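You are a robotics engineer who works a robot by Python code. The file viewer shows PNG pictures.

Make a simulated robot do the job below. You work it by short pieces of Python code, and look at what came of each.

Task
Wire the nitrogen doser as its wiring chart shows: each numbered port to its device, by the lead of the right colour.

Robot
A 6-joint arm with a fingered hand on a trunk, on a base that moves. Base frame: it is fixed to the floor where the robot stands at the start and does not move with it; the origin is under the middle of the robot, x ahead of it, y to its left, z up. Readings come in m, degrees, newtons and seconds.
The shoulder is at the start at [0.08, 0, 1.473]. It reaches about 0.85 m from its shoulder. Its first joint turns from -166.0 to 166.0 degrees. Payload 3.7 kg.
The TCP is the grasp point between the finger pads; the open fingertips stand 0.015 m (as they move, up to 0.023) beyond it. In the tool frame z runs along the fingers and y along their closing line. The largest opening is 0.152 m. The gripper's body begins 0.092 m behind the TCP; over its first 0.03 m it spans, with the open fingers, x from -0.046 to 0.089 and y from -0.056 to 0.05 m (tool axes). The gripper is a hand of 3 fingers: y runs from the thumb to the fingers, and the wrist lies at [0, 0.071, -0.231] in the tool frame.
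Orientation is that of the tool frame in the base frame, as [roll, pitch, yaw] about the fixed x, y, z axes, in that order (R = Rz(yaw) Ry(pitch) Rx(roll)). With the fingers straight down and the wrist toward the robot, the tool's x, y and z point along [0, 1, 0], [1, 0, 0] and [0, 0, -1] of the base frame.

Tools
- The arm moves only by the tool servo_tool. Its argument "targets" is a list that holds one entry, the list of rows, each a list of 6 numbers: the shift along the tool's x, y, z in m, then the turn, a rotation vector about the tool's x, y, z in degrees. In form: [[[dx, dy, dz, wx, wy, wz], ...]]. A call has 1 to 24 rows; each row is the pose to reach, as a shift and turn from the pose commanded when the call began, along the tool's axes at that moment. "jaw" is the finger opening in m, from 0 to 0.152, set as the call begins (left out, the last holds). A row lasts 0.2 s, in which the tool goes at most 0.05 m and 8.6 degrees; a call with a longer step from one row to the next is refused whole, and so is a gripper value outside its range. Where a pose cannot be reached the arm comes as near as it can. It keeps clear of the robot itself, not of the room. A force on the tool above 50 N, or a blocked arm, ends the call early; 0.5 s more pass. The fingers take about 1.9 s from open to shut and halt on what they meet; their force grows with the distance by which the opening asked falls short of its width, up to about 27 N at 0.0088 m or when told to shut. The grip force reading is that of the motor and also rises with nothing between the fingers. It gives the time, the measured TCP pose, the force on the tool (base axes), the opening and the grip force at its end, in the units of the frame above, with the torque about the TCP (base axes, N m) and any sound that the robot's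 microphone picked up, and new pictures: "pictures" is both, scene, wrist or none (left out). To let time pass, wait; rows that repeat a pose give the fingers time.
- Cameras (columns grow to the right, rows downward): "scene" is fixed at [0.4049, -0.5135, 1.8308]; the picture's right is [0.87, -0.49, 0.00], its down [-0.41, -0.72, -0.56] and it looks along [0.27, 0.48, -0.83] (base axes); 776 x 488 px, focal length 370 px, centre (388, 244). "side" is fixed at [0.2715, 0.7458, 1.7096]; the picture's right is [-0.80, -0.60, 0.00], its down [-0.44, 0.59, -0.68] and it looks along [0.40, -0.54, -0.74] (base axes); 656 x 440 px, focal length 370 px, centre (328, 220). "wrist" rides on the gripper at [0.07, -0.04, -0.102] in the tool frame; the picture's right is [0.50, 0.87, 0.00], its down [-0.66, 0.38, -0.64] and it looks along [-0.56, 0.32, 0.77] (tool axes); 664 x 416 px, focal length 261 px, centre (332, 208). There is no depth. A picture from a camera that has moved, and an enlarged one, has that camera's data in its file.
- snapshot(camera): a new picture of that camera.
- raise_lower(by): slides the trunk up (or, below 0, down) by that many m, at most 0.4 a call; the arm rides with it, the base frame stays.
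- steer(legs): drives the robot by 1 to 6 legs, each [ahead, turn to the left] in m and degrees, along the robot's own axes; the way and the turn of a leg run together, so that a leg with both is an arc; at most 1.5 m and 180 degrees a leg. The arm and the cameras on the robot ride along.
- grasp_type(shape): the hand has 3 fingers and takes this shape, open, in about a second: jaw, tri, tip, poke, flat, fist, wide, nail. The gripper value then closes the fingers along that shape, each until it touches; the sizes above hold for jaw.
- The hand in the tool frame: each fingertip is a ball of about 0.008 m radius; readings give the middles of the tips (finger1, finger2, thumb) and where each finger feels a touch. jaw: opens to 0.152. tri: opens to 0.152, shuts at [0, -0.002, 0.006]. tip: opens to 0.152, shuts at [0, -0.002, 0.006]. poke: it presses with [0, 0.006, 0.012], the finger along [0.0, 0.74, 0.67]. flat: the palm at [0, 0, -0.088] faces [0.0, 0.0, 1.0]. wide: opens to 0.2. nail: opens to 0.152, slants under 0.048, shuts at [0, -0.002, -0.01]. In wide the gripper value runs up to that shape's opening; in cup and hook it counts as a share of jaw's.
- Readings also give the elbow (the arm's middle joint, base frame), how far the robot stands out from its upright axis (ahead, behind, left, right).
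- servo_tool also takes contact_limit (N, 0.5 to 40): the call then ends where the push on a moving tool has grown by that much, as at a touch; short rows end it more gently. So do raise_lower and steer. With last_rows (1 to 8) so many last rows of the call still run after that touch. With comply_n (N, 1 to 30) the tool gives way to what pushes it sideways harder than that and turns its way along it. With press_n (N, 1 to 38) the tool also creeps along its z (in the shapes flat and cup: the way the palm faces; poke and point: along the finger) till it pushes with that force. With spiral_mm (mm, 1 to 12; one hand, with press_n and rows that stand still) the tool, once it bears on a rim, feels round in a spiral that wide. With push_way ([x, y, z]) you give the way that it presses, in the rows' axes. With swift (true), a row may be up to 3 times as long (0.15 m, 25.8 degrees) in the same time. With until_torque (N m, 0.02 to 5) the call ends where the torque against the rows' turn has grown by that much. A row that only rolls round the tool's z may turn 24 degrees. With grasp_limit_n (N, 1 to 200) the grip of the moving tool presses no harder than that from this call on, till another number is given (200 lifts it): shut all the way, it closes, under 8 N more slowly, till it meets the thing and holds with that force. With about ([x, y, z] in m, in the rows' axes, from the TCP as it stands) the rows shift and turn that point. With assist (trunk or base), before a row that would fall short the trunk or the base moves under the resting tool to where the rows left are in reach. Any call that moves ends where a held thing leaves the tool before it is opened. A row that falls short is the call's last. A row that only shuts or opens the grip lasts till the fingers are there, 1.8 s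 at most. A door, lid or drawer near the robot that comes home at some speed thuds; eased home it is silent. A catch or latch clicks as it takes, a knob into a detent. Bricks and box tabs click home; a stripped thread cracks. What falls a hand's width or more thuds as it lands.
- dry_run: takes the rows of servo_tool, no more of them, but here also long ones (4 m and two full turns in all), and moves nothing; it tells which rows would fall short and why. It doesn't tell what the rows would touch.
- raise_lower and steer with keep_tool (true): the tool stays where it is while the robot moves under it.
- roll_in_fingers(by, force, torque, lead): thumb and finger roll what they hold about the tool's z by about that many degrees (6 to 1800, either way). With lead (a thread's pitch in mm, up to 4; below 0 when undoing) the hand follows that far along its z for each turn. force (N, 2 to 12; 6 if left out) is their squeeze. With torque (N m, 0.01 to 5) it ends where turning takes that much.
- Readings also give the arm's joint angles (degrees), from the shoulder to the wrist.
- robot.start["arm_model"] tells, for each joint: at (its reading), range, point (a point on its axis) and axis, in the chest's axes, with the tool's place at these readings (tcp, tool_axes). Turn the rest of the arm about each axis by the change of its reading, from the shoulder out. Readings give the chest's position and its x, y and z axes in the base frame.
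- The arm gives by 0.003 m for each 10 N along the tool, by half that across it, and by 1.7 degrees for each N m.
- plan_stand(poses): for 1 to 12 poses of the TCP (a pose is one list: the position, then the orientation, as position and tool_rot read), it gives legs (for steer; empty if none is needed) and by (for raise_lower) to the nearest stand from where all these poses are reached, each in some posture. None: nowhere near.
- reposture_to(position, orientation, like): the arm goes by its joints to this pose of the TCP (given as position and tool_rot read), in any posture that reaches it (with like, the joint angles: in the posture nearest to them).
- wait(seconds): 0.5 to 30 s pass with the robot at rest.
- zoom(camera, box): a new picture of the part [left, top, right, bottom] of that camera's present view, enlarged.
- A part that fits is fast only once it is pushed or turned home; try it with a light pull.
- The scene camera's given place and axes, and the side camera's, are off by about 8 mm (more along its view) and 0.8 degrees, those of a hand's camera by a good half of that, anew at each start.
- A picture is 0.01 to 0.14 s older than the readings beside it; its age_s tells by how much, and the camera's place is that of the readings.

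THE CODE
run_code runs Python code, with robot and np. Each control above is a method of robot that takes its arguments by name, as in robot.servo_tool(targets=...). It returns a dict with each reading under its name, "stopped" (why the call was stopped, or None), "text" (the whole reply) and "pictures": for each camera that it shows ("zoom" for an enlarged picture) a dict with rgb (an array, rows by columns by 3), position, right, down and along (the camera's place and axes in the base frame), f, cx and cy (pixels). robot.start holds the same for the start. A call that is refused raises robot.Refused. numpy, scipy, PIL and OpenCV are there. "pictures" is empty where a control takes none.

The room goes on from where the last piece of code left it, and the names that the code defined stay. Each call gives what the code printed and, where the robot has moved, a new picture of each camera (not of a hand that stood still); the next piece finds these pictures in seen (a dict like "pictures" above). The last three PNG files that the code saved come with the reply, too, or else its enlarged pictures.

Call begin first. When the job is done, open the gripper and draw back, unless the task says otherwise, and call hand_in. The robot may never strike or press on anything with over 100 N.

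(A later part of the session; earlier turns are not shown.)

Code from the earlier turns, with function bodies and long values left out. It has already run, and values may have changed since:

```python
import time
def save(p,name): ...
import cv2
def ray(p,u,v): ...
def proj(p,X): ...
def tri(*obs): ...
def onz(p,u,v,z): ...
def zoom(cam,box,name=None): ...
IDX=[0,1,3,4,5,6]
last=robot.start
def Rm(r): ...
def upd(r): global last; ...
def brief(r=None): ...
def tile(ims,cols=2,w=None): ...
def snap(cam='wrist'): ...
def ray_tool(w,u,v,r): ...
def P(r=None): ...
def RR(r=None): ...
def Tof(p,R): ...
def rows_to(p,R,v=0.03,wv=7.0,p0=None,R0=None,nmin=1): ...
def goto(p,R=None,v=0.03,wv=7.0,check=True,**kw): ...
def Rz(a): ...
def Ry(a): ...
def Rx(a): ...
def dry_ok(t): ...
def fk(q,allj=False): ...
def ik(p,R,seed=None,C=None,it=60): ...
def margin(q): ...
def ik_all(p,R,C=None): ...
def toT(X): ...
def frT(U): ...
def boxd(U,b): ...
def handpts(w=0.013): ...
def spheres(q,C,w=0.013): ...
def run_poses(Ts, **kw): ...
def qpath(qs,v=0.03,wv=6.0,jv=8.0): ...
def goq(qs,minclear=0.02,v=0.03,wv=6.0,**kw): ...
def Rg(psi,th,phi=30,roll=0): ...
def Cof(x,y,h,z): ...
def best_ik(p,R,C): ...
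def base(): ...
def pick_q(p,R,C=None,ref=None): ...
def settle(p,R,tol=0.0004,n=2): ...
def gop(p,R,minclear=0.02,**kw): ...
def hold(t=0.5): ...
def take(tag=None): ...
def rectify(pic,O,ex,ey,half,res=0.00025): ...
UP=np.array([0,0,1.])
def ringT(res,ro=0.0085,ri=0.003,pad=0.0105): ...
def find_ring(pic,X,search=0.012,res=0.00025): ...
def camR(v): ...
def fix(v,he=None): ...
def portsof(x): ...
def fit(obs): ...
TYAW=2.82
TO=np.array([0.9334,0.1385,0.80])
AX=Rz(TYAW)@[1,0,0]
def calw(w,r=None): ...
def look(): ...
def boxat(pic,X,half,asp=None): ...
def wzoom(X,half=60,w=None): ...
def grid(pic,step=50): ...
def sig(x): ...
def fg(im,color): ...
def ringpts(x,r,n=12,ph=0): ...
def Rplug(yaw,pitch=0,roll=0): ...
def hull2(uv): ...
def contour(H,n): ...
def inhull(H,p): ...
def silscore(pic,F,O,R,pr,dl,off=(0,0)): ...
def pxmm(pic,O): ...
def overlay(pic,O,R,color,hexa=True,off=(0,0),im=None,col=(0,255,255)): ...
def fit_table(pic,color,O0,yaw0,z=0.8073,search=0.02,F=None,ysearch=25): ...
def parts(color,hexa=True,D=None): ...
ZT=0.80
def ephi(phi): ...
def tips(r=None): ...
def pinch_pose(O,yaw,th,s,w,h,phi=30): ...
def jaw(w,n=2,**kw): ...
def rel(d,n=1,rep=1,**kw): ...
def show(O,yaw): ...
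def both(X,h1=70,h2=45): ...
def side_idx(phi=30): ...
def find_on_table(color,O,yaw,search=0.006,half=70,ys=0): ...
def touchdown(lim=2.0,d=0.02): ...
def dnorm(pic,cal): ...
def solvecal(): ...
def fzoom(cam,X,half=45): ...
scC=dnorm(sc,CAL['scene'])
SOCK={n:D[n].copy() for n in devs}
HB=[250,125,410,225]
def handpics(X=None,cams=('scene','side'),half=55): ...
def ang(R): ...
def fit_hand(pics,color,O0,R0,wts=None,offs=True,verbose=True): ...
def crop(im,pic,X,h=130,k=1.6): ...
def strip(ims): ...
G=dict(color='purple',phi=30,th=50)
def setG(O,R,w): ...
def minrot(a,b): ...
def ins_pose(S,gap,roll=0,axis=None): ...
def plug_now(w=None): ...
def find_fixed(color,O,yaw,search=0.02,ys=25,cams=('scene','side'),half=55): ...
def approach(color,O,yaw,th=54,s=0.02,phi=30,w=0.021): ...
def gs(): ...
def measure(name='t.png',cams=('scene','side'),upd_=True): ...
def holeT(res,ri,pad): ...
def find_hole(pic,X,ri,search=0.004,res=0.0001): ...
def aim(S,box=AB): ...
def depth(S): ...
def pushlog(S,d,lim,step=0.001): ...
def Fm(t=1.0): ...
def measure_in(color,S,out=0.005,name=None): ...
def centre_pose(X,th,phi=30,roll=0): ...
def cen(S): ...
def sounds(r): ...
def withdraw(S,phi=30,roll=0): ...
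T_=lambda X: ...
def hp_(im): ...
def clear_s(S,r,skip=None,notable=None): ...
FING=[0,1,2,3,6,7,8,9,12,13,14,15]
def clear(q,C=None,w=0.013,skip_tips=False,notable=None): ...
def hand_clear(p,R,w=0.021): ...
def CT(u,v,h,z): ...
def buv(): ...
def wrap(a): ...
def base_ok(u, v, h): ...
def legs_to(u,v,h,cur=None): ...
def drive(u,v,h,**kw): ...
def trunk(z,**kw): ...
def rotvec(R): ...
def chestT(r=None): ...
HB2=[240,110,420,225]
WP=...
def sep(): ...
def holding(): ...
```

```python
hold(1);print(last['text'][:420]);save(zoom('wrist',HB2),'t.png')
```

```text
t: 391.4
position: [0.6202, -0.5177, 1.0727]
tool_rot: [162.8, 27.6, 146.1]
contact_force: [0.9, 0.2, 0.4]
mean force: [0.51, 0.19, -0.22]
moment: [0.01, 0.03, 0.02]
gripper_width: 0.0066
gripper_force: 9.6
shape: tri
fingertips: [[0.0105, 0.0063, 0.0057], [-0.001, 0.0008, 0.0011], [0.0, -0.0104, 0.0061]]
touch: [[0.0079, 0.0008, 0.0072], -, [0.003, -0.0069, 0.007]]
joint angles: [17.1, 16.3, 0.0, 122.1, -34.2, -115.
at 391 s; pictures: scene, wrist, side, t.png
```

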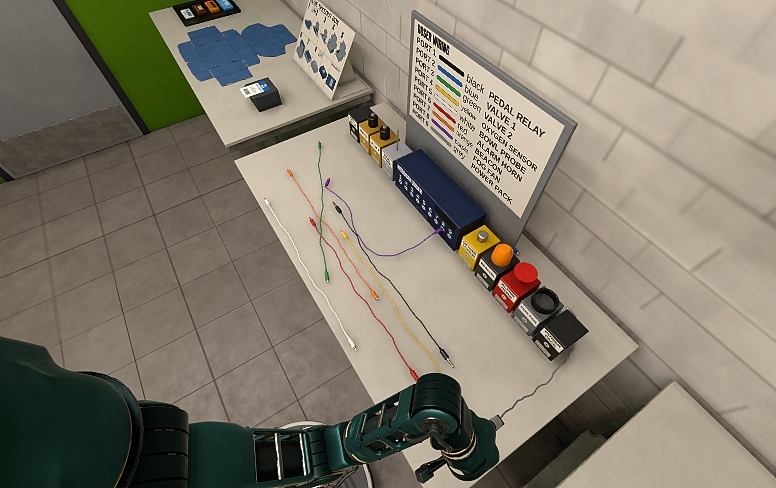

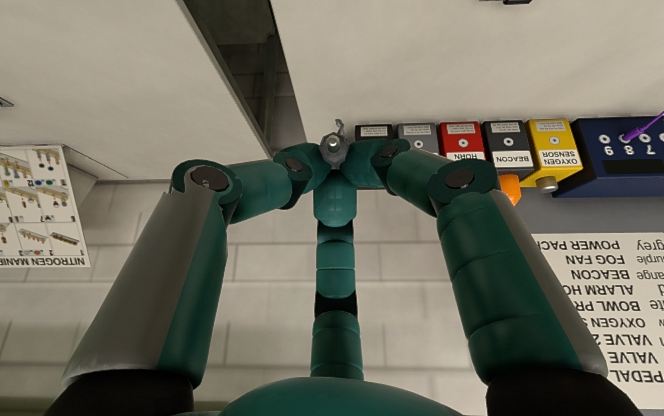

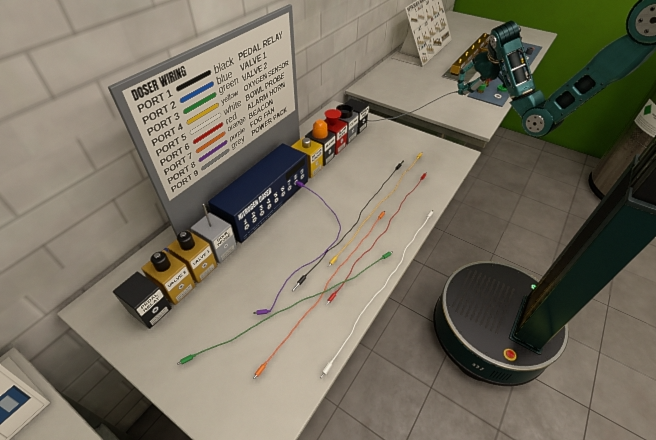

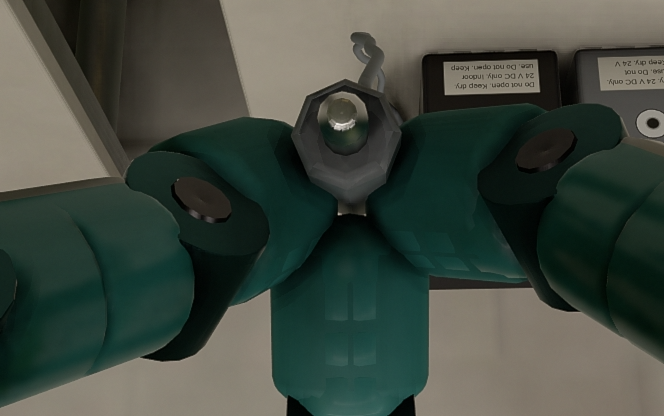

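```python
r=upd(robot.raise_lower(by=-0.17));hold();gs()
goto(frT([-0.345,-0.64,0.04]),Rg(TYAW-3,42,150),v=0.01,wv=2);hold();gs()
def setdown(wopen=0.026):
    h=min(tips()[side_idx(G['phi']),2])-ZT
    if h>0.022: rel([0,0,-(h-0.02)],n=int(np.ceil((h-0.02)/0.008)))
    r=touchdown(1.5,0.012);print('down at',np.round(tips()[:,2]-ZT,4),r['stopped'] is not None)
    rel([0,0,0.002],n=2,rep=3,jaw=wopen,grasp_limit_n=200);hold()
    rel([0,0,0.05],n=5)
setdown()
rel([0,0,0.06],n=3)
a=fzoom('scene',frT([0.12,-0.56,0.02]),45)
save(grid(a),'t.png')
```

```text
grip w 0.0064 gf 9.9 sep 19.7 touch [1, 0, 1] F [-0.1, 0.2, 0.8] 
grip w 0.0062 gf 9.8 sep 19.7 touch [1, 0, 1] F [-0.4, 0.2, 0.1] 
down at [0.0133 0.0215 0.0135] True
at 404 s; pictures: scene, wrist, side, t.png
```

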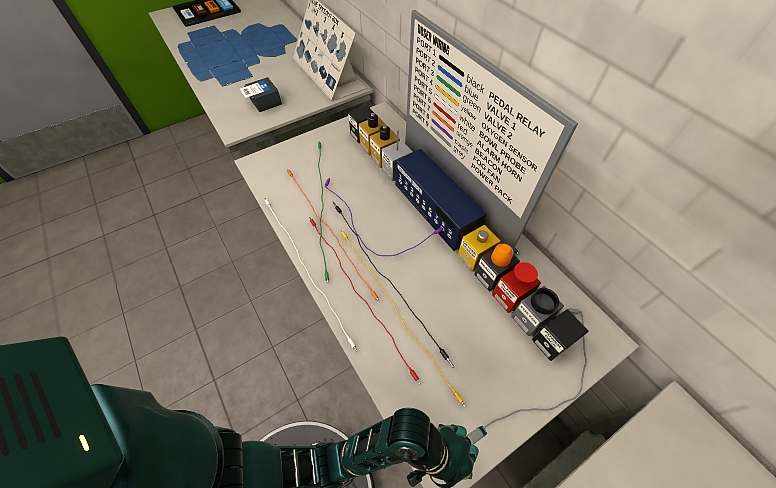

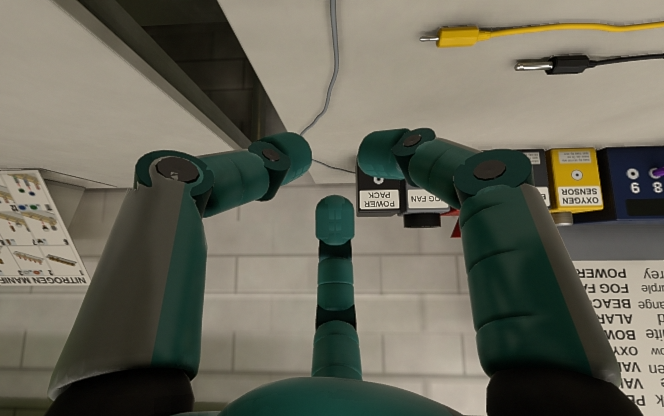

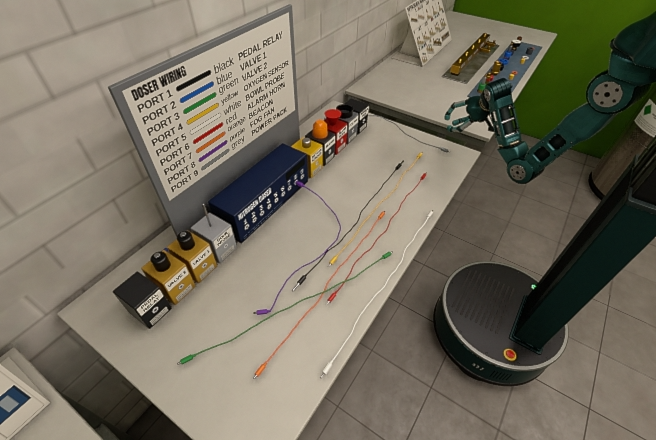

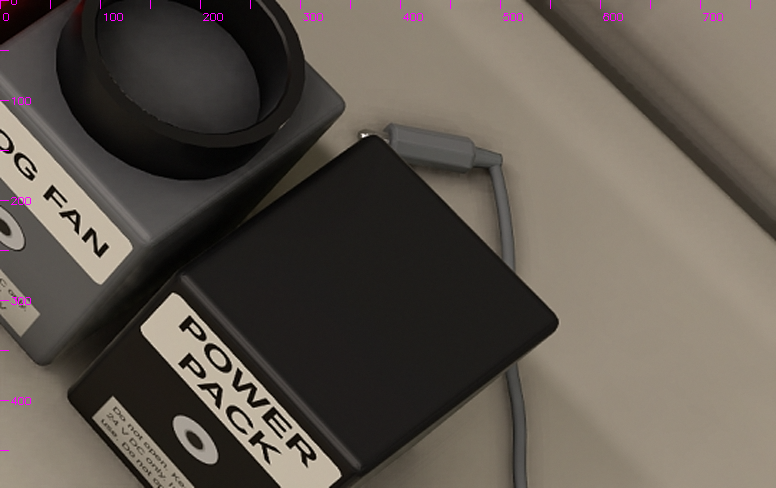

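```python
print('tail',T_(onz(a,388,140,0.806)),T_(onz(a,473,153,0.806)))
(s,Oh,yh,im),ims=find_fixed('grey',frT([-0.355,-0.64,0.006]),180,0.016,25)
save(strip(ims),'t.png');print(toT(Oh),yh)
Cz=chestT();ref=None
for z_,(u,v,h,ps,th) in [(1.28,(-0.345,-0.64,0.02,-3,54)),(1.47,(-0.35,-0.62,0.2,-3,35)),(1.47,(-0.37,-0.50,0.27,-15,30)),(1.47,(-0.37,-0.35,0.3,-35,28)),(1.47,(-0.35,-0.2,0.3,-50,28)),(1.47,(-0.32,-0.08,0.3,-60,28))]:
    Cz[2,3]=z_;qs=ik_all(frT([u,v,h]),Rg(TYAW+ps,th,30),Cz);print([(np.round(q[IDX]).tolist(),clear(q,Cz)[0]) for q in qs])
```

```text
tail [ 159.  -532.8    6. ] [ 180.1 -552.1    6. ]
scene [ 0.6294 -0.5142  0.806 ] 190.4 0.01
side [ 0.607  -0.5169  0.806 ] 183.0 0.28
[-0.3582 -0.6385  0.006 ] 182.9704316957766
[([42.0, 4.0, 103.0, 46.0, -103.0, 16.0], 0.0026)]
[]
[]
[([-23.0, 12.0, 127.0, 14.0, -107.0, 117.0], 0.2833)]
[([-45.0, 29.0, 99.0, -7.0, -94.0, 143.0], 0.2833)]
[([-52.0, 51.0, 55.0, -17.0, -76.0, 163.0], 0.2833)]
at 404 s; pictures: t.png
```

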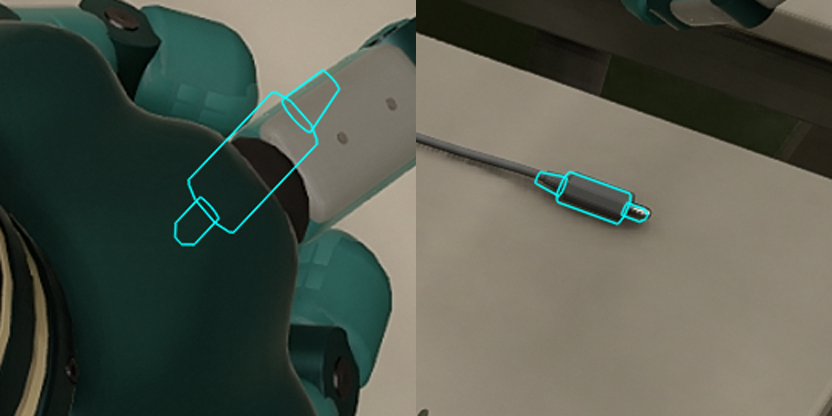

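```python
_fg=fg
def fg(im,color):
    if color!='grey': return _fg(im,color)
    f=cv2.GaussianBlur(im,(0,0),1.0).astype(np.float32)/255;v=f.max(2);s=(v-f.min(2))/(v+1e-3)
    return sig((0.105-s)/0.012)*sig((v-0.12)/0.02)*sig((0.7-v)/0.02)
SEQ=[(1.27,(-0.345,-0.64,0.02,0,54)),(1.47,(-0.345,-0.64,0.2,0,42)),(1.47,(-0.36,-0.55,0.25,-12,38)),(1.47,(-0.37,-0.45,0.28,-22,34)),(1.47,(-0.37,-0.35,0.3,-33,30)),(1.47,(-0.35,-0.22,0.3,-45,30)),(1.47,(-0.33,-0.12,0.3,-52,30))]
for bu in (-0.83,-0.87,-0.91,-0.95):
    ref=np.array([42,4,0,103,46,-103,16.]);o=[]
    for z_,(u,v,h,ps,th) in SEQ:
        Cz=CT(bu,-0.47,0,z_);q,e=ik(frT([u,v,h]),Rg(TYAW+ps,th,30),ref,Cz);ref=q;o.append((round(e,3),round(margin(q)),clear(q,Cz,notable=FING)[0]))
    print(bu,o)
```

```text
-0.83 [(0.0, 8, 0.0466), (0.0, 2, 0.2387), (0.0, 3, 0.3005), (0.0, 6, 0.3321), (0.0, 8, 0.3209), (0.0, 19, 0.3349), (0.0, 22, 0.3513)]
-0.87 [(0.0, 12, 0.0466), (0.0, 6, 0.2387), (0.0, 6, 0.3005), (0.0, 8, 0.3357), (0.0, 11, 0.3354), (0.0, 23, 0.3542), (0.0, 24, 0.3513)]
-0.91 [(0.0, 16, 0.0466), (0.0, 10, 0.2387), (0.0, 9, 0.3005), (0.0, 11, 0.3357), (0.0, 14, 0.3524), (0.0, 27, 0.3606), (0.0, 25, 0.3513)]
-0.95 [(0.0, 21, 0.0466), (0.0, 15, 0.2387), (0.0, 12, 0.3005), (0.0, 14, 0.3357), (0.0, 17, 0.3606), (0.0, 33, 0.3606), (0.0, 26, 0.3513)]
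at 404 s; pictures: none, as the robot has not moved
```

```python
def pinch_pose(O,yaw,th,s,w,h,phi=30,roll=0):
    R=Rg(yaw,th,phi,roll);mid=-0.5*(0.008+w/2)*ephi(phi)+[0,0,0.006]
    M=np.array(O)-s*(Rz(yaw)@[1,0,0]);M[2]=ZT+h
    return M-R@mid,R
upd(robot.steer(legs=[[-0.06,0]]));trunk(1.29)
G.update(phi=30,th=54,color='grey')
Mh=Oh-0.017*(Rz(yh)@[1,0,0]);psi=yh-180
p,R=pinch_pose(Mh,psi,54,0,0.021,0.06,30,3);q=pick_q(p,R);print(q)
goq([q+[0,8,0,8,0,-5,0],q],minclear=0.02);jaw(0.021,3)
p,R=pinch_pose(Mh,psi,54,0,0.021,0.022,30,3);goto(p,R,v=0.015);hold()
O2,y2,sc_,im=find_on_table('grey',Oh,yh,search=0.002);print((O2-Oh)*1000,y2,sc_);show(Mh,psi)
save(im,'t.png')
```

```text
[  37.28     15.7455    0.       95.5492   49.5297 -105.6061   22.7983]
[-1.6307 -0.3619  0.    ] 182.9146961532369 0.2765931155990245
w 0.0213 gf 0.0 F [-0.2, 0.4, 0.2] touch None
[[15.6, 0.9, 39.5], [-0.9, -14.8, 16.0], [-1.1, 17.6, 17.3]]
at 415 s; pictures: scene, wrist, side, t.png
```

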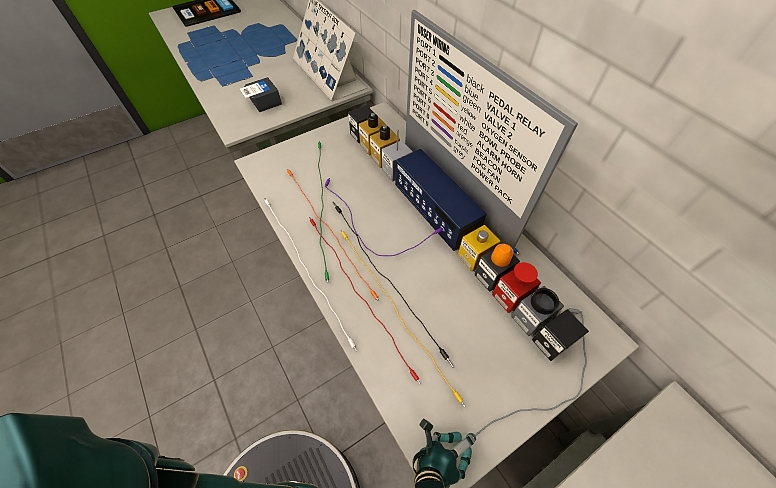

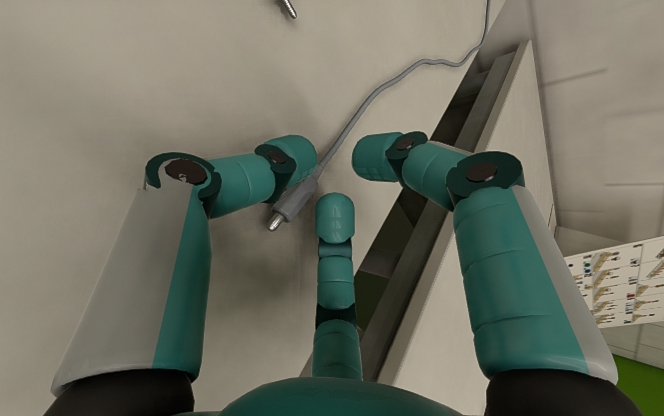

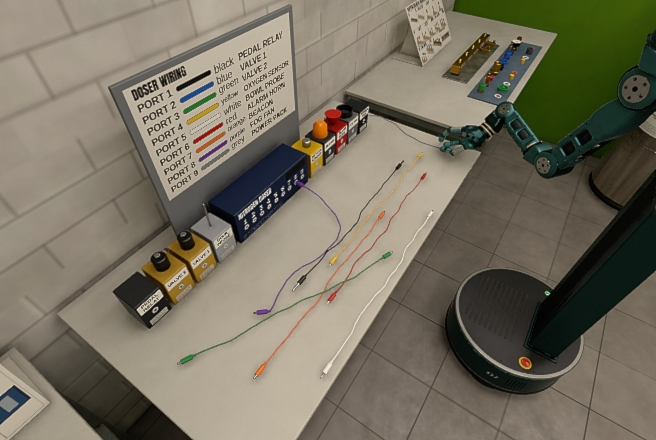

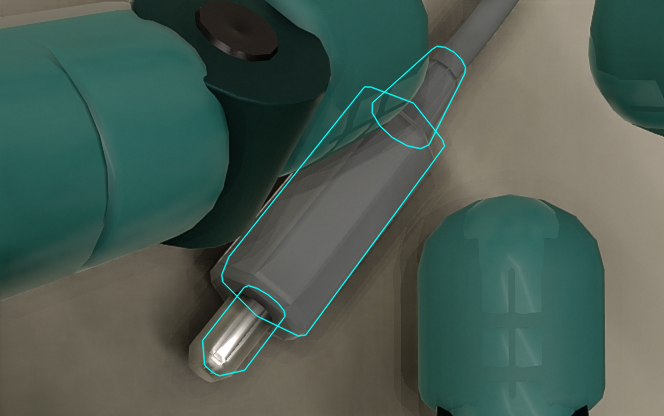

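```python
def close_on(M,psi,force=10,verbose=True):
    sh=(lambda: show(M,psi)) if verbose else (lambda: None)
    touchdown(3,0.014);hold();sh()
    rel([0,0,-0.003],n=2,rep=2,jaw=0.017,grasp_limit_n=200);hold();sh()
    rel([0,0,-0.002],n=2,rep=4,jaw=0.0,grasp_limit_n=force);hold();show(M,psi)
Mh=O2-0.017*(Rz(yh)@[1,0,0]);Mh=Mh+Rz(psi)@[0,-0.0005,0]
p,R=pinch_pose(Mh,psi,54,0,0.021,0.016,30,3);goto(p,R,v=0.015);hold()
close_on(Mh,psi,10)
rel([0,0,0.02],n=8);hold();show(Mh,psi);gs()
save(zoom('wrist',HB),'t.png')
```

```text
w 0.0204 gf 0.0 F [0.9, 0.0, 1.7] touch [None, [-0.0229, 0.008, 0.0112], None]
[[17.7, -1.0, 26.7], [1.4, -16.4, 3.3], [1.1, 15.9, 4.6]]
w 0.0142 gf 0.6 F [-0.2, 0.6, 0.9] touch [None, [-0.0135, 0.0019, 0.0083], [-0.0051, -0.011, 0.0081]]
[[15.3, -0.1, 22.0], [0.9, -12.7, 4.4], [1.9, 13.3, 4.8]]
w 0.0143 gf 10.3 F [0.2, 0.1, 4.5] touch [[-0.0007, 0.0014, 0.006], [-0.0107, 0.0006, 0.0064], [-0.0038, -0.0096, 0.0058]]
[[3.2, -1.9, 13.7], [-0.7, -12.4, 2.2], [1.2, 11.4, 3.3]]
w 0.014 gf 9.9 F [0.1, 0.3, 1.6] touch [None, [-0.0092, 0.0014, 0.007], [-0.0037, -0.0104, 0.0058]]
[[3.7, -0.6, 32.5], [1.9, -10.3, 20.8], [1.6, 12.7, 22.1]]
grip w 0.014 gf 9.9 sep 23.0 touch [0, 1, 1] F [0.1, 0.3, 1.6]
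at 425 s; pictures: scene, wrist, side, t.png
```

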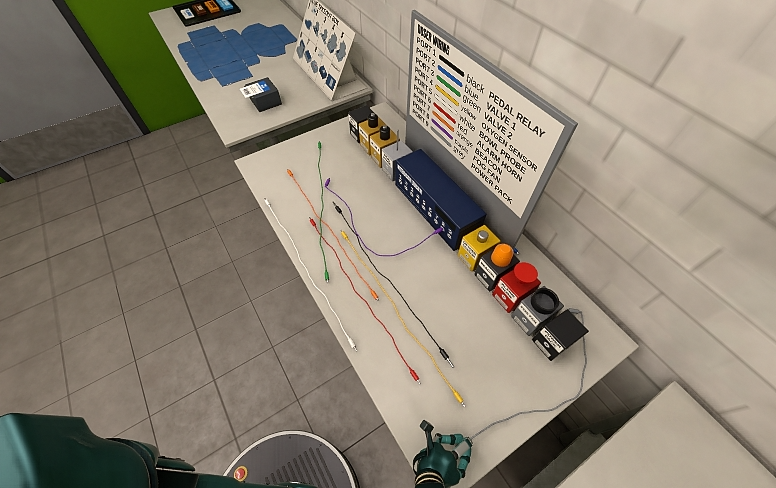

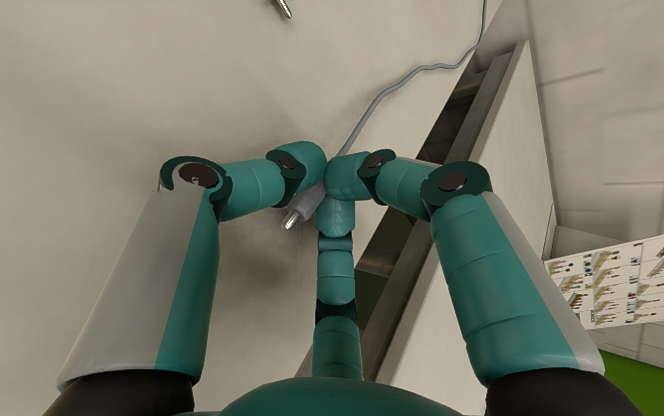

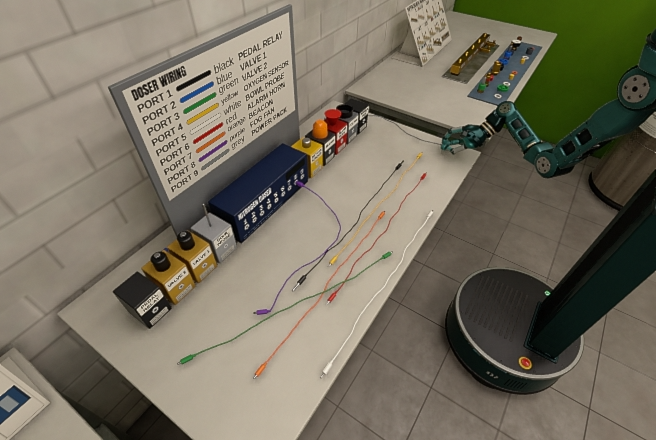

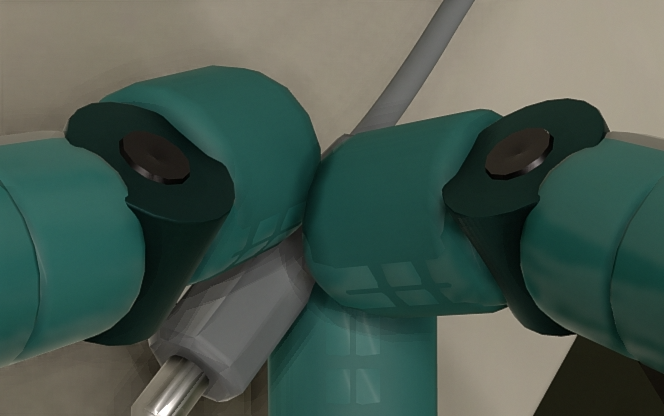

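```python
goto(frT([-0.345,-0.635,0.05]),Rg(TYAW,44,30),v=0.008,wv=2);hold();gs()
upd(robot.raise_lower(by=0.17,contact_limit=4));hold();gs()
ims=[]
for z_,(u,v,h,ps,th) in SEQ[2:5]:
    if not holding() or last['gripper_width']<0.011: break
    r=goto(frT([u,v,h]),Rg(TYAW+ps,th,30),v=0.005,wv=2,contact_limit=3);hold();gs()
    ims.append(fzoom('scene',frT([0.03,-0.6,0.02]),80)['rgb'][::2,::2])
    if r['stopped']: break
save(strip(ims),'t.png')
```

```text
grip w 0.014 gf 10.6 sep 23.0 touch [0, 1, 1] F [0.1, 0.2, -0.9] 
grip w 0.0117 gf 9.9 sep 23.1 touch [0, 1, 1] F [-0.3, 0.1, -0.7] 
grip w 0.0118 gf 10.3 sep 23.1 touch [0, 1, 1] F [-0.9, 0.3, 0.1] 
grip w 0.0118 gf 9.9 sep 23.1 touch [0, 1, 1] F [-0.8, 0.0, -0.4] 
grip w 0.0097 gf 10.2 sep 22.2 touch [0, 1, 1] F [0.1, -0.9, -0.7]
at 454 s; pictures: scene, wrist, side, t.png
```

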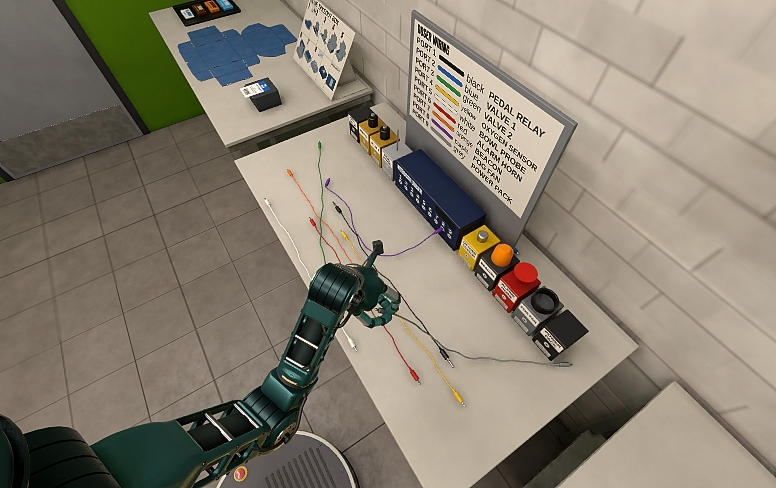

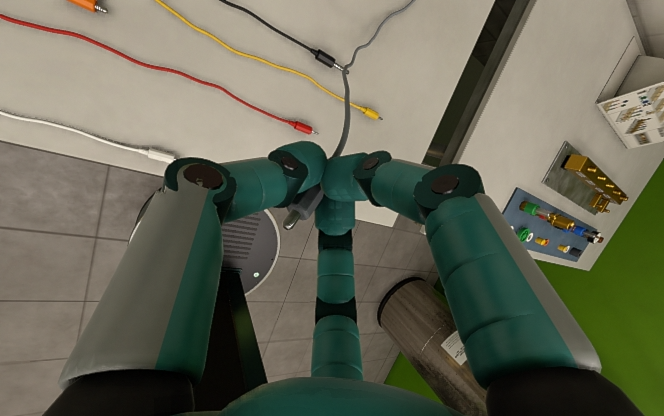

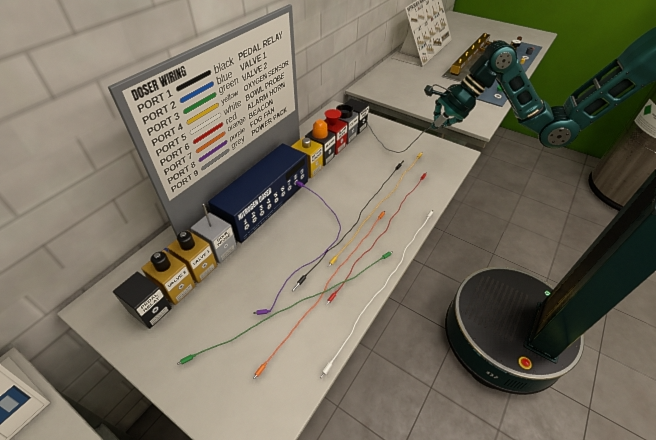

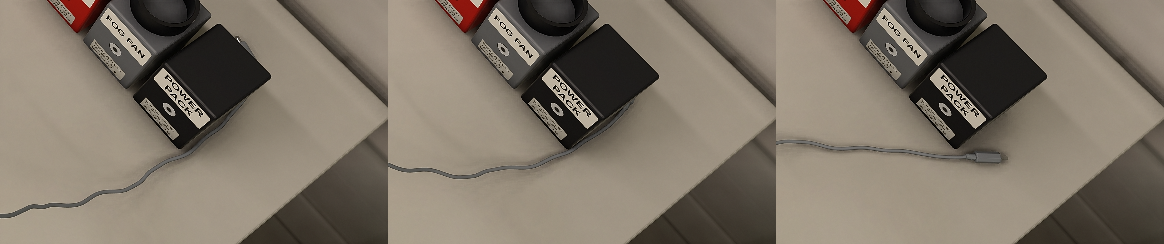

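```python
r=goto(frT([-0.35,-0.20,0.27]),Rg(TYAW-48,30,30),v=0.006,wv=2);hold();gs()
upd(robot.steer(legs=[[0.21,0]]));hold();gs();print(buv(),toT(P()))
for z_ in (1.30,1.25):
  for ps in (-60,-75,-90):
    Cz=chestT();Cz[2,3]=z_;q,e=ik(frT([-0.125,-0.22,0.02]),Rg(TYAW+ps,50,30),None,Cz);print(z_,ps,np.round(q[IDX]),round(e,4),clear(q,Cz,notable=FING))
```

```text
grip w 0.0106 gf 10.2 sep 22.2 touch [0, 1, 1] F [0.4, 0.8, 0.2] 
grip w 0.0106 gf 9.9 sep 22.2 touch [0, 1, 1] F [0.4, -0.3, -0.8] 
[-0.679  -0.4768 -0.42  ] [-0.1414 -0.2001  0.2704]
1.3 -60 [-46.  39.  46. -37. -60. 163.] 0.0 (0.053, 'table', 16)
1.3 -75 [-46.  60.   2. -49. -51. 172.] 0.0377 (0.0512, 'doser', 19)
1.3 -90 [-45.  61.   2. -46. -58. 172.] 0.0791 (0.0492, 'doser', 19)
1.25 -60 [-46.  37.  60. -34. -70. 155.] 0.0 (0.053, 'table', 10)
1.25 -75 [-46.  50.  33. -41. -69. 172.] 0.0146 (0.0485, 'doser', 19)
1.25 -90 [-45.  66.   2. -45. -64. 172.] 0.0636 (0.0379, 'doser', 19)
at 464 s; pictures: scene, wrist, side
```

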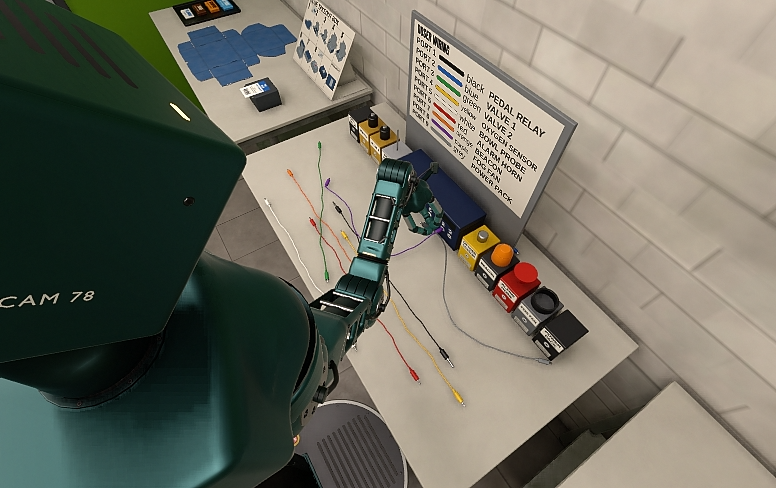

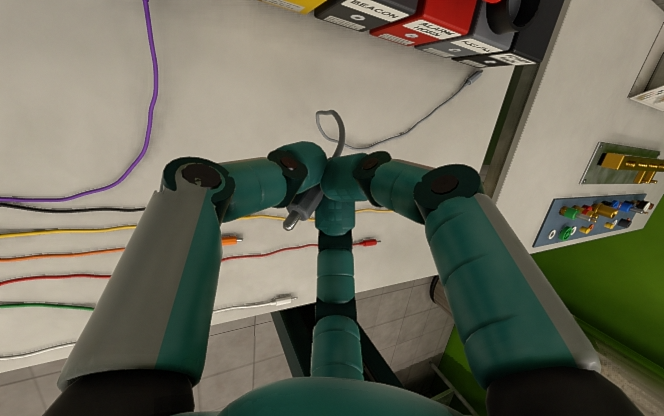

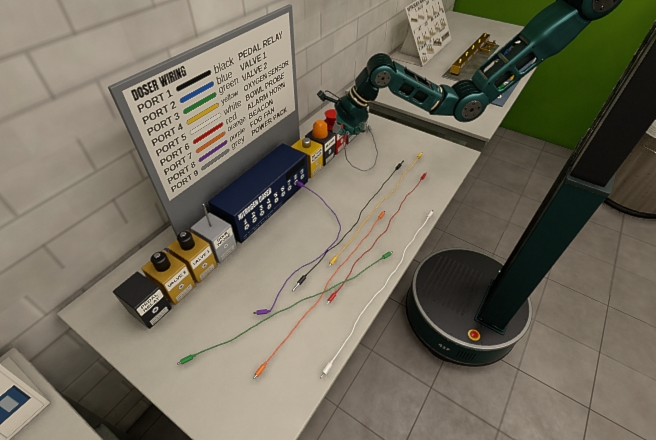

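```python
(s,Ot,yt,im),ims=find_fixed('grey',onz(scC,549,363,0.806),-30,0.016,37.5,cams=('scene',));print(toT(Ot),yt)
print(last['joint angles'],[base_ok(buv()[0],buv()[1],h) for h in (0,45,90)])
r=upd(robot.steer(legs=[[0,90]],keep_tool=True));hold();print(r['stopped'],buv(),toT(P()),last['joint angles']);gs()
save(strip(ims),'t.png')
```

```text
scene [ 0.9535 -0.4731  0.806 ] -46.9 0.45
[-0.01   -0.6119  0.006 ] -46.93815224355802
[-40.2, 33.7, 0.0, 85.2, -4.8, -84.8, 137.4] [np.True_, np.True_, np.True_]
None [-0.6817 -0.4755 89.48  ] [-0.1394 -0.2006  0.2709] [63.3, 37.6, 0.0, 77.8, 3.0, -81.1, 125.1]
grip w 0.0082 gf 10.1 sep 22.2 touch [0, 1, 1] F [-0.5, -0.5, -0.4]
at 478 s; pictures: scene, wrist, side, t.png
```

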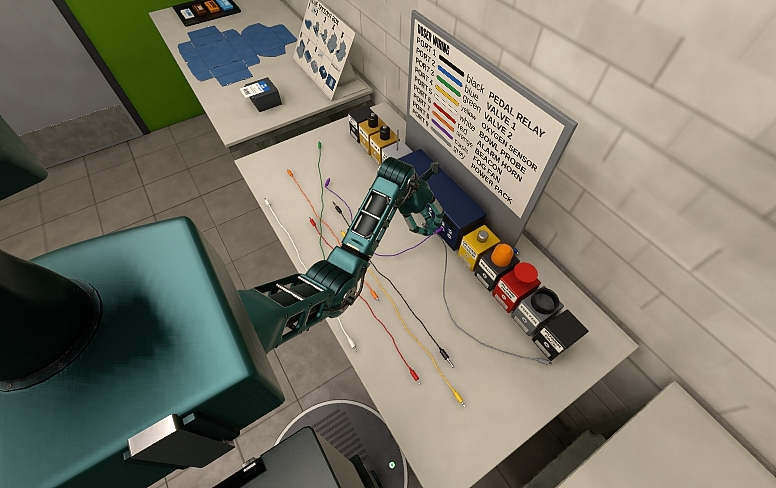

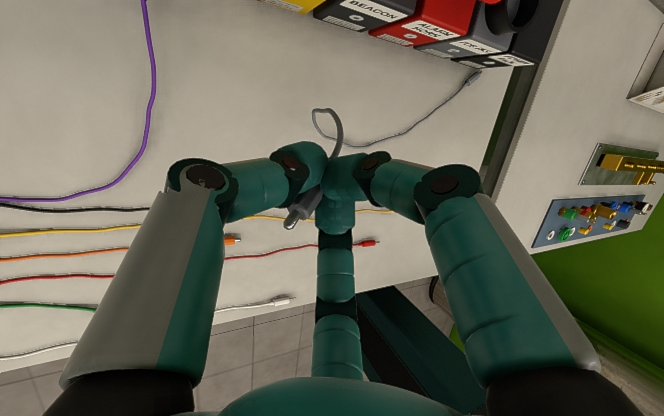

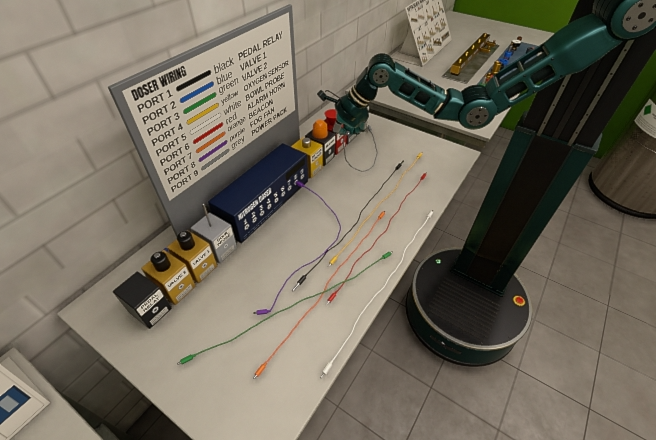

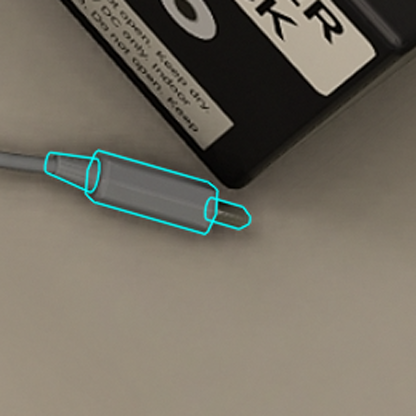

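```python
goto(frT([-0.26,-0.20,0.22]),Rg(TYAW-55,32,30),v=0.008,wv=2);hold();gs()
r=upd(robot.steer(legs=[[0.16,0]]));hold();gs();print(buv(),toT(P()))
(s,Ot,yt,im),ims=find_fixed('grey',Ot+[-0.03,0.03,0],-50,0.04,12.5,cams=('scene',));print(toT(Ot),yt)
for z_ in (1.30,1.25):
  for ps in (-60,-75,-90):
    Cz=CT(buv()[0],-0.05,90,z_);q,e=ik(frT([-0.135,0.06,0.02]),Rg(TYAW+ps,50,30),None,Cz);print(z_,ps,np.round(q[IDX]),round(e,4),clear(q,Cz,notable=FING))
```

```text
grip w 0.0071 gf 9.8 sep 20.3 touch [0, 1, 1] F [0.7, 0.3, 0.2] 
grip w 0.0071 gf 9.9 sep 20.3 touch [0, 1, 1] F [-0.2, 0.3, 0.3] 
[-0.6772 -0.3147 89.48  ] [-0.2598 -0.0404  0.2214]
scene [ 0.9045 -0.39    0.806 ] -91.2 0.45
[-0.0549 -0.5265  0.006 ] -91.24700484806803
1.3 -60 [ 72.  24.  73. -18. -57. 127.] 0.0 (0.053, 'table', 10)
1.3 -75 [ 70.  32.  58. -30. -59. 148.] 0.0 (0.053, 'table', 10)
1.3 -90 [ 69.  45.  33. -41. -58. 171.] 0.0 (0.0436, 'doser', 19)
1.25 -60 [ 72.  24.  82. -16. -67. 123.] 0.0 (0.053, 'table', 16)
1.25 -75 [ 70.  32.  70. -27. -69. 142.] 0.0 (0.053, 'table', 10)
1.25 -90 [ 69.  41.  52. -36. -70. 161.] 0.0 (0.0436, 'doser', 19)
at 486 s; pictures: scene, wrist, side, 594_zoom.png
```

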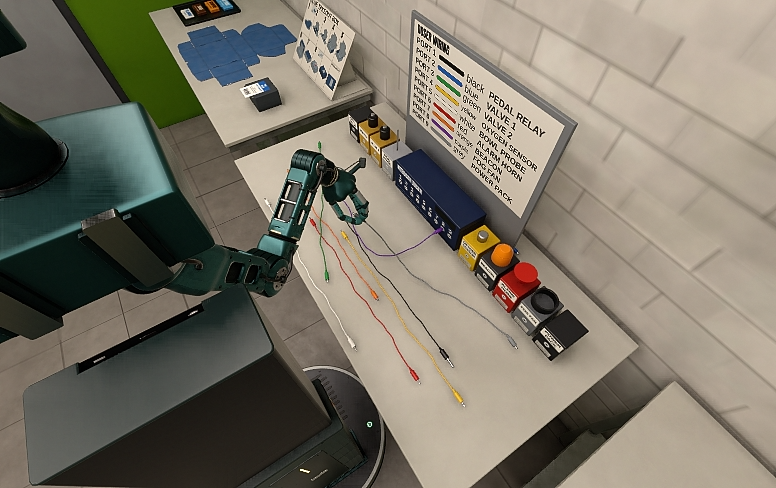

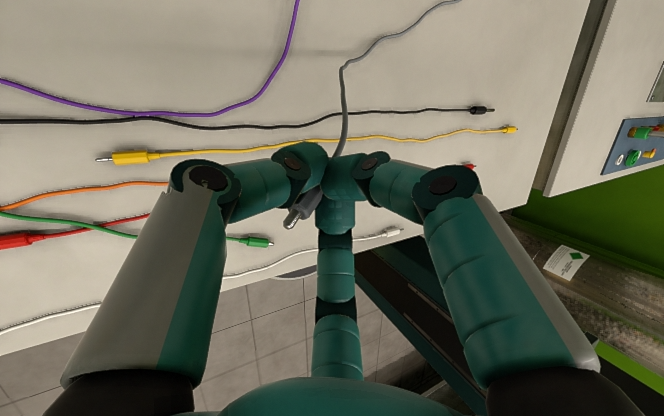

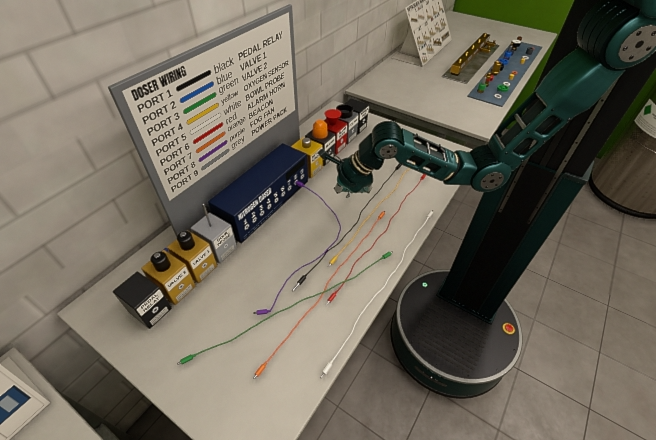

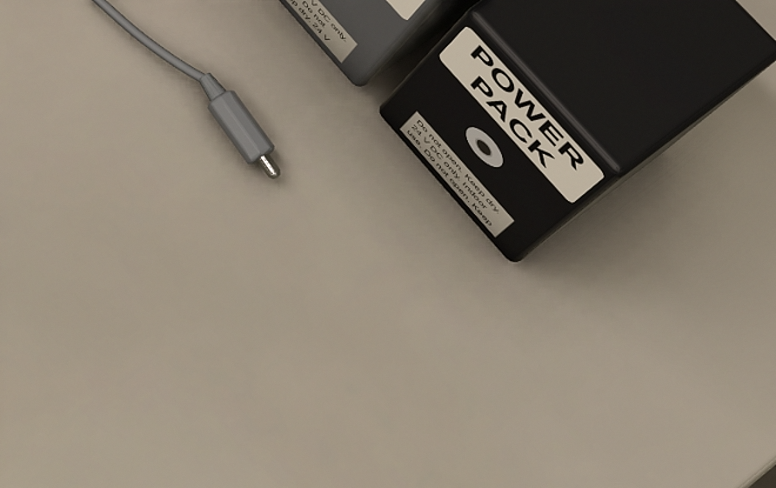

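```python
upd(robot.raise_lower(by=-0.15));hold();gs()
r=upd(robot.steer(legs=[[0.09,0]]));
goto(frT([-0.145,0.06,0.04]),Rg(TYAW-55,42,30),v=0.012,wv=3);hold();gs()
r=upd(robot.steer(legs=[[0.33,0]],keep_tool=True));hold();gs();print(r['stopped'],buv(),toT(P()),last['joint angles'])
if holding():
    goto(frT([-0.145,0.06,0.03]),Rg(TYAW-105,48,30),v=0.012,wv=3);hold();gs()
    setdown();rel([0,0,0.05],n=3)
save(zoom('wrist',HB),'t.png')
```

```text
grip w 0.0081 gf 10.2 sep 20.7 touch [0, 1, 1] F [-0.5, -0.3, -0.8] 
grip w 0.007 gf 10.2 sep 20.6 touch [0, 1, 1] F [0.8, 0.1, -0.2] 
grip w 0.0078 gf 10.2 sep 21.2 touch [0, 1, 1] F [0.6, 0.6, -0.2] 
None [-0.6757  0.0995 89.08  ] [-0.1438  0.049   0.0398] [97.5, 19.9, 0.0, 85.8, 11.2, -69.0, 93.4]
grip w 0.0071 gf 9.8 sep 21.0 touch [0, 1, 1] F [-0.3, 0.1, -0.7] 
down at [0.0231 0.014  0.0142] True
at 512 s; pictures: scene, wrist, side, t.png
```

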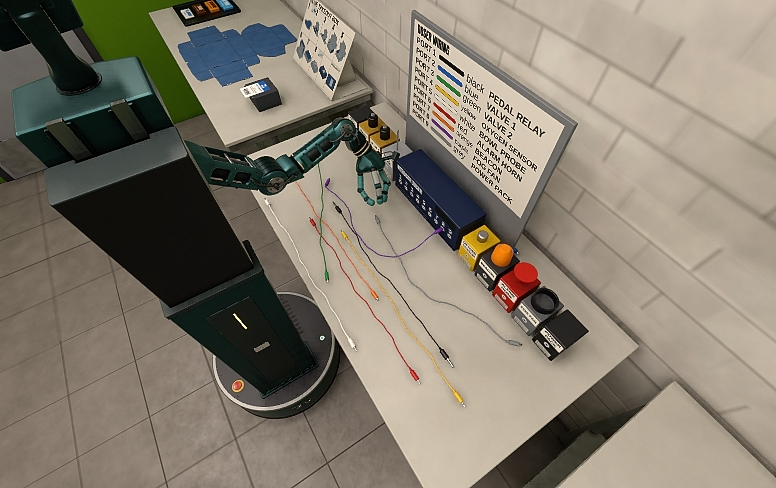

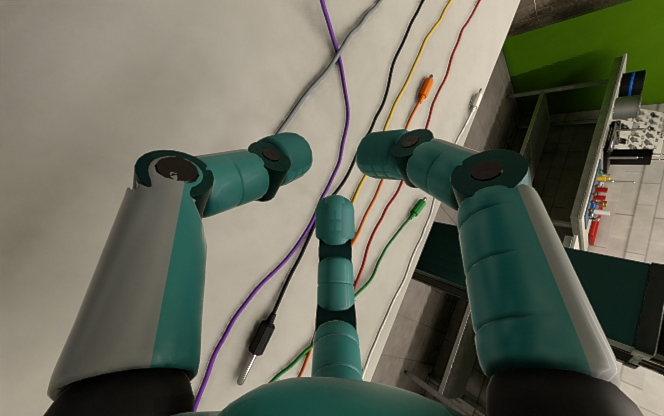

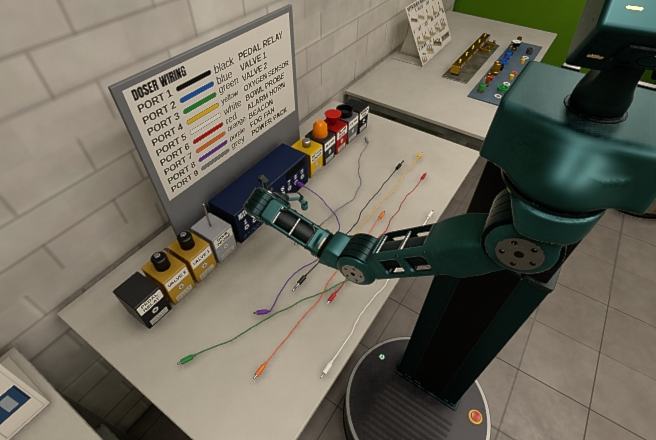

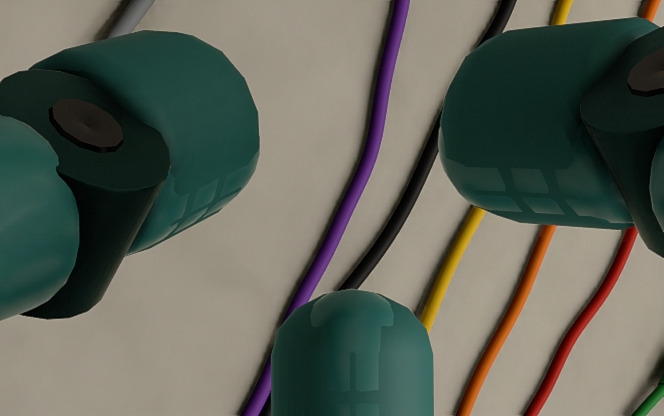

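```python
PLUGGED={8:'purple'}
def finger_pts(w):
    pts=[];rt=0.008+w*0.5
    for a in (30,150,270):
        e=ephi(a);z=np.array([0,0,1.]);tip=e*rt+z*0.006;kn=e*(0.0545+0.2*(w-0.013))-z*0.031
        for t in np.linspace(0,1,10): pts.append((tip+(kn-tip)*t+0.001*(e+z)*(t<0.4),0.0087+0.0023*t))
    return np.array([p for p,r in pts]),np.array([r for p,r in pts])
def plug_spheres(excl=None):
    S=[];r=[]
    for k in PLUGGED:
        if k==excl: continue
        for a,rr,dz in [(0.005,.0068,0),(0.012,.0068,0),(0.018,.0068,0),(0.024,.0064,0),(0.031,.004,0),(0.037,.003,0),(0.044,.002,-.001),(0.052,.002,-.003)]:
            S.append(SOCK[k]-AX*a+UP*dz);r.append(rr)
    return np.array(S).reshape(-1,3),np.array(r)
def nb_clear(p,R,w,excl=None):
    fp,fr=finger_pts(w);X=fp@R.T+p;S,r=plug_spheres(excl)
    d=(np.linalg.norm(X[:,None]-S[None],axis=-1)-fr[:,None]-r[None]).min() if len(r) else 9
    return round(float(d)*1000,1),round(float((X[:,2]-fr).min()-ZT)*1000,1),round(float(-((X-TO)@AX+fr).max())*1000,1)
def stage1_nom(S,out,roll,th=54,s=0.02):
    R=Rg(TYAW,th,30,roll);mid=-0.5*0.0133*ephi(30)+[0,0,0.005]
    return S-AX*(out+s)+Rz(TYAW)@Rx(roll)@[0,0,0.004]-R@mid,R
for roll in (0,15,25,35,45):
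    print(roll,'stage1 shut/open',nb_clear(*stage1_nom(SOCK[9],0.004,roll),0.011),nb_clear(*stage1_nom(SOCK[9],0.004,roll),0.02),
      [(th,nb_clear(*centre_pose(SOCK[9]-AX*0.021,th,30,roll),0.008),nb_clear(*centre_pose(SOCK[9]-AX*0.023,th,30,roll),0.019)) for th in (60,66)])
def seq_eval(poses,C,seed=None):
    # returns joint list and a quality figure
    best=None
    for q in (ik_all(*poses[0],C) if seed is None else [ik(*poses[0],seed,C)[0]]):
        qs=[];ok=True
        for p,R in poses:
            q2,e=ik(p,R,q,C,it=25)
            if e>1e-4 or np.abs(q2-q).max()>100: ok=False;break
            q=q2;qs.append(q)
        if not ok: continue
        m=min(min(margin(q),q[3]-15,abs(q[5])-5) for q in qs);c=min(clear(q,C,0.02,skip_tips=True,notable=FING)[0] for q in qs)
        cs=min(clear_s(*[x[21:] for x in spheres(q,C)])[0] for q in qs)
        sc_=min(m,cs*600,30)
        if best is None or sc_>best[0]: best=(sc_,m,cs,c,qs)
    return best
def pick_poses(O,psi,th=54,s=0.02): return [pinch_pose(O,psi,th,s,0.021,h,30,3) for h in (0.01,0.07)]
def ins_poses(S,roll): return [stage1_nom(S+UP*0.02,0.08,roll),stage1_nom(S,0.0,roll),centre_pose(S-AX*0.021,62,30,roll)]
def plan_stand(poses,us=None,vs=None,zs=(1.22,1.28,1.34,1.40),top=4):
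    u0,v0,h0=buv();vm=np.mean([toT(p)[1] for p,R in poses]);out=[]
    for u in us or [u0]:
        for v in (vs if vs is not None else np.arange(vm-0.6,vm+0.31,0.1)):
            for z in zs:
                b=seq_eval(poses,CT(u,v,h0,z))
                if b: out.append((round(b[0]-3*abs(v-v0),1),round(u,3),round(v,2),z,round(b[1]),b[2],b[3],b[4]))
    out.sort(key=lambda t:-t[0])
    for o in out[:top]: print(o[:7],np.round(o[7][0][IDX]),np.round(o[7][-1][IDX]))
    return out
(s,Og,yg,im),ims=find_fixed('grey',onz(scC,377,216,0.806),75,0.016,25,cams=('scene',));print(toT(Og),yg)
t0=time.time();out=plan_stand(pick_poses(Og,yg)+ins_poses(SOCK[9],30),us=[-0.676,-0.62]);print(time.time()-t0)
save(strip(ims),'t.png')
```

```text
0 stage1 shut/open (-2.9, 43.6, 1.3) (-4.7, 41.8, -1.4) [(60, (-9.7, 34.3, 4.9), (-7.6, 32.7, 4.2)), (66, (-6.8, 29.6, 6.1), (-5.2, 28.6, 5.9))]
15 stage1 shut/open (4.6, 35.2, 1.3) (1.7, 34.1, -1.4) [(60, (-4.8, 22.5, 4.9), (-6.0, 21.1, 4.2)), (66, (-8.1, 17.9, 6.1), (-8.2, 16.5, 5.9))]
25 stage1 shut/open (8.3, 27.0, 1.3) (5.9, 25.7, -1.4) [(60, (-0.0, 15.2, 4.9), (-2.5, 13.5, 4.2)), (66, (-2.8, 10.9, 6.1), (-4.1, 9.2, 5.9))]
35 stage1 shut/open (11.5, 19.2, 1.3) (9.0, 17.7, -1.4) [(60, (3.6, 8.6, 4.9), (1.1, 6.7, 4.2)), (66, (2.0, 4.7, 6.1), (-0.8, 2.8, 5.9))]
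45 stage1 shut/open (14.7, 12.0, 1.3) (12.3, 10.4, -1.4) [(60, (6.7, 2.9, 4.9), (4.3, 0.9, 4.2)), (66, (5.4, -0.4, 6.1), (3.2, -2.5, 5.9))]
scene [0.7885 0.213  0.806 ] 76.9 0.38
[-0.1411  0.0815  0.006 ] 76.94618234766634
(np.float64(6.2), -0.62, np.float64(-0.36), 1.28, 8, 0.0786, 0.0014) [ 70.  48.  29.  44. -95. -15.] [ 87.  19.  73.  69. -57.  32.]
15.276654958724976
at 512 s; pictures: t.png
```

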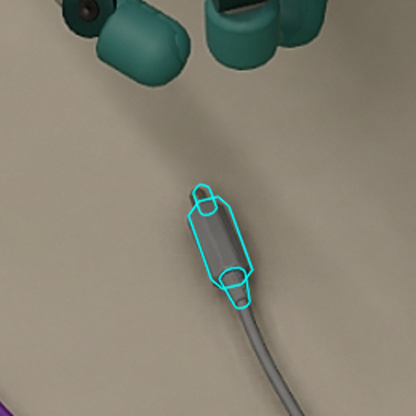

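```python
def ik_all(p,R,C=None):
    C=chestT() if C is None else C
    w=np.linalg.inv(C)@np.r_[np.array(p)+R@np.array([0,0.071,-0.231]),1];d=np.linalg.norm(w[:3]-[0.08,0,0])
    if d>0.612: return []
    q1=-np.degrees(np.arctan2(w[1],w[0]-0.08));out=[]
    for q5,q6,q7 in [(20,-70,0),(20,-70,120),(20,-70,-120),(110,-50,40),(-90,-50,0)]:
        q,e=ik(p,R,[q1,25,0,70,q5,q6,q7],C,it=30)
        if e<1e-4 and q[5]<0 and not any(np.abs(q-o).max()<2 for o in out): out.append(q)
        if out: break
    return out
def ins_poses(S,roll): return [stage1_nom(S+UP*0.02,0.08,roll),stage1_nom(S,0.0,roll),centre_pose(S-AX*0.021,60,30,roll)]
t0=time.time()
for ps in (77,55):
    print(ps);out=plan_stand(pick_poses(Og,ps)+ins_poses(SOCK[9],35),us=[-0.676,-0.645],top=3)
print(time.time()-t0)
```

```text
77
(np.float64(1.4), -0.645, np.float64(-0.36), 1.22, 3, 0.0426, 0.0027) [  71.   51.   35.   45. -102.   -9.] [ 88.  24.  76.  69. -62.  42.]
55
(np.float64(22.8), -0.645, np.float64(-0.46), 1.22, 24, 0.0436, 0.0027) [ 57.  43.  51.  45. -82.  22.] [ 76.  27.  73.  65. -50.  46.]
(np.float64(20.8), -0.676, np.float64(-0.36), 1.28, 22, 0.0818, 0.0027) [ 69.  41.  42.  48. -83.   6.] [ 89.  33.  49.  80. -58.  20.]
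(np.float64(18.1), -0.645, np.float64(-0.36), 1.28, 19, 0.0818, 0.0027) [ 68.  33.  58.  47. -87.  12.] [ 89.  25.  62.  77. -59.  27.]
0.9611713886260986
at 512 s; pictures: none, as the robot has not moved
```

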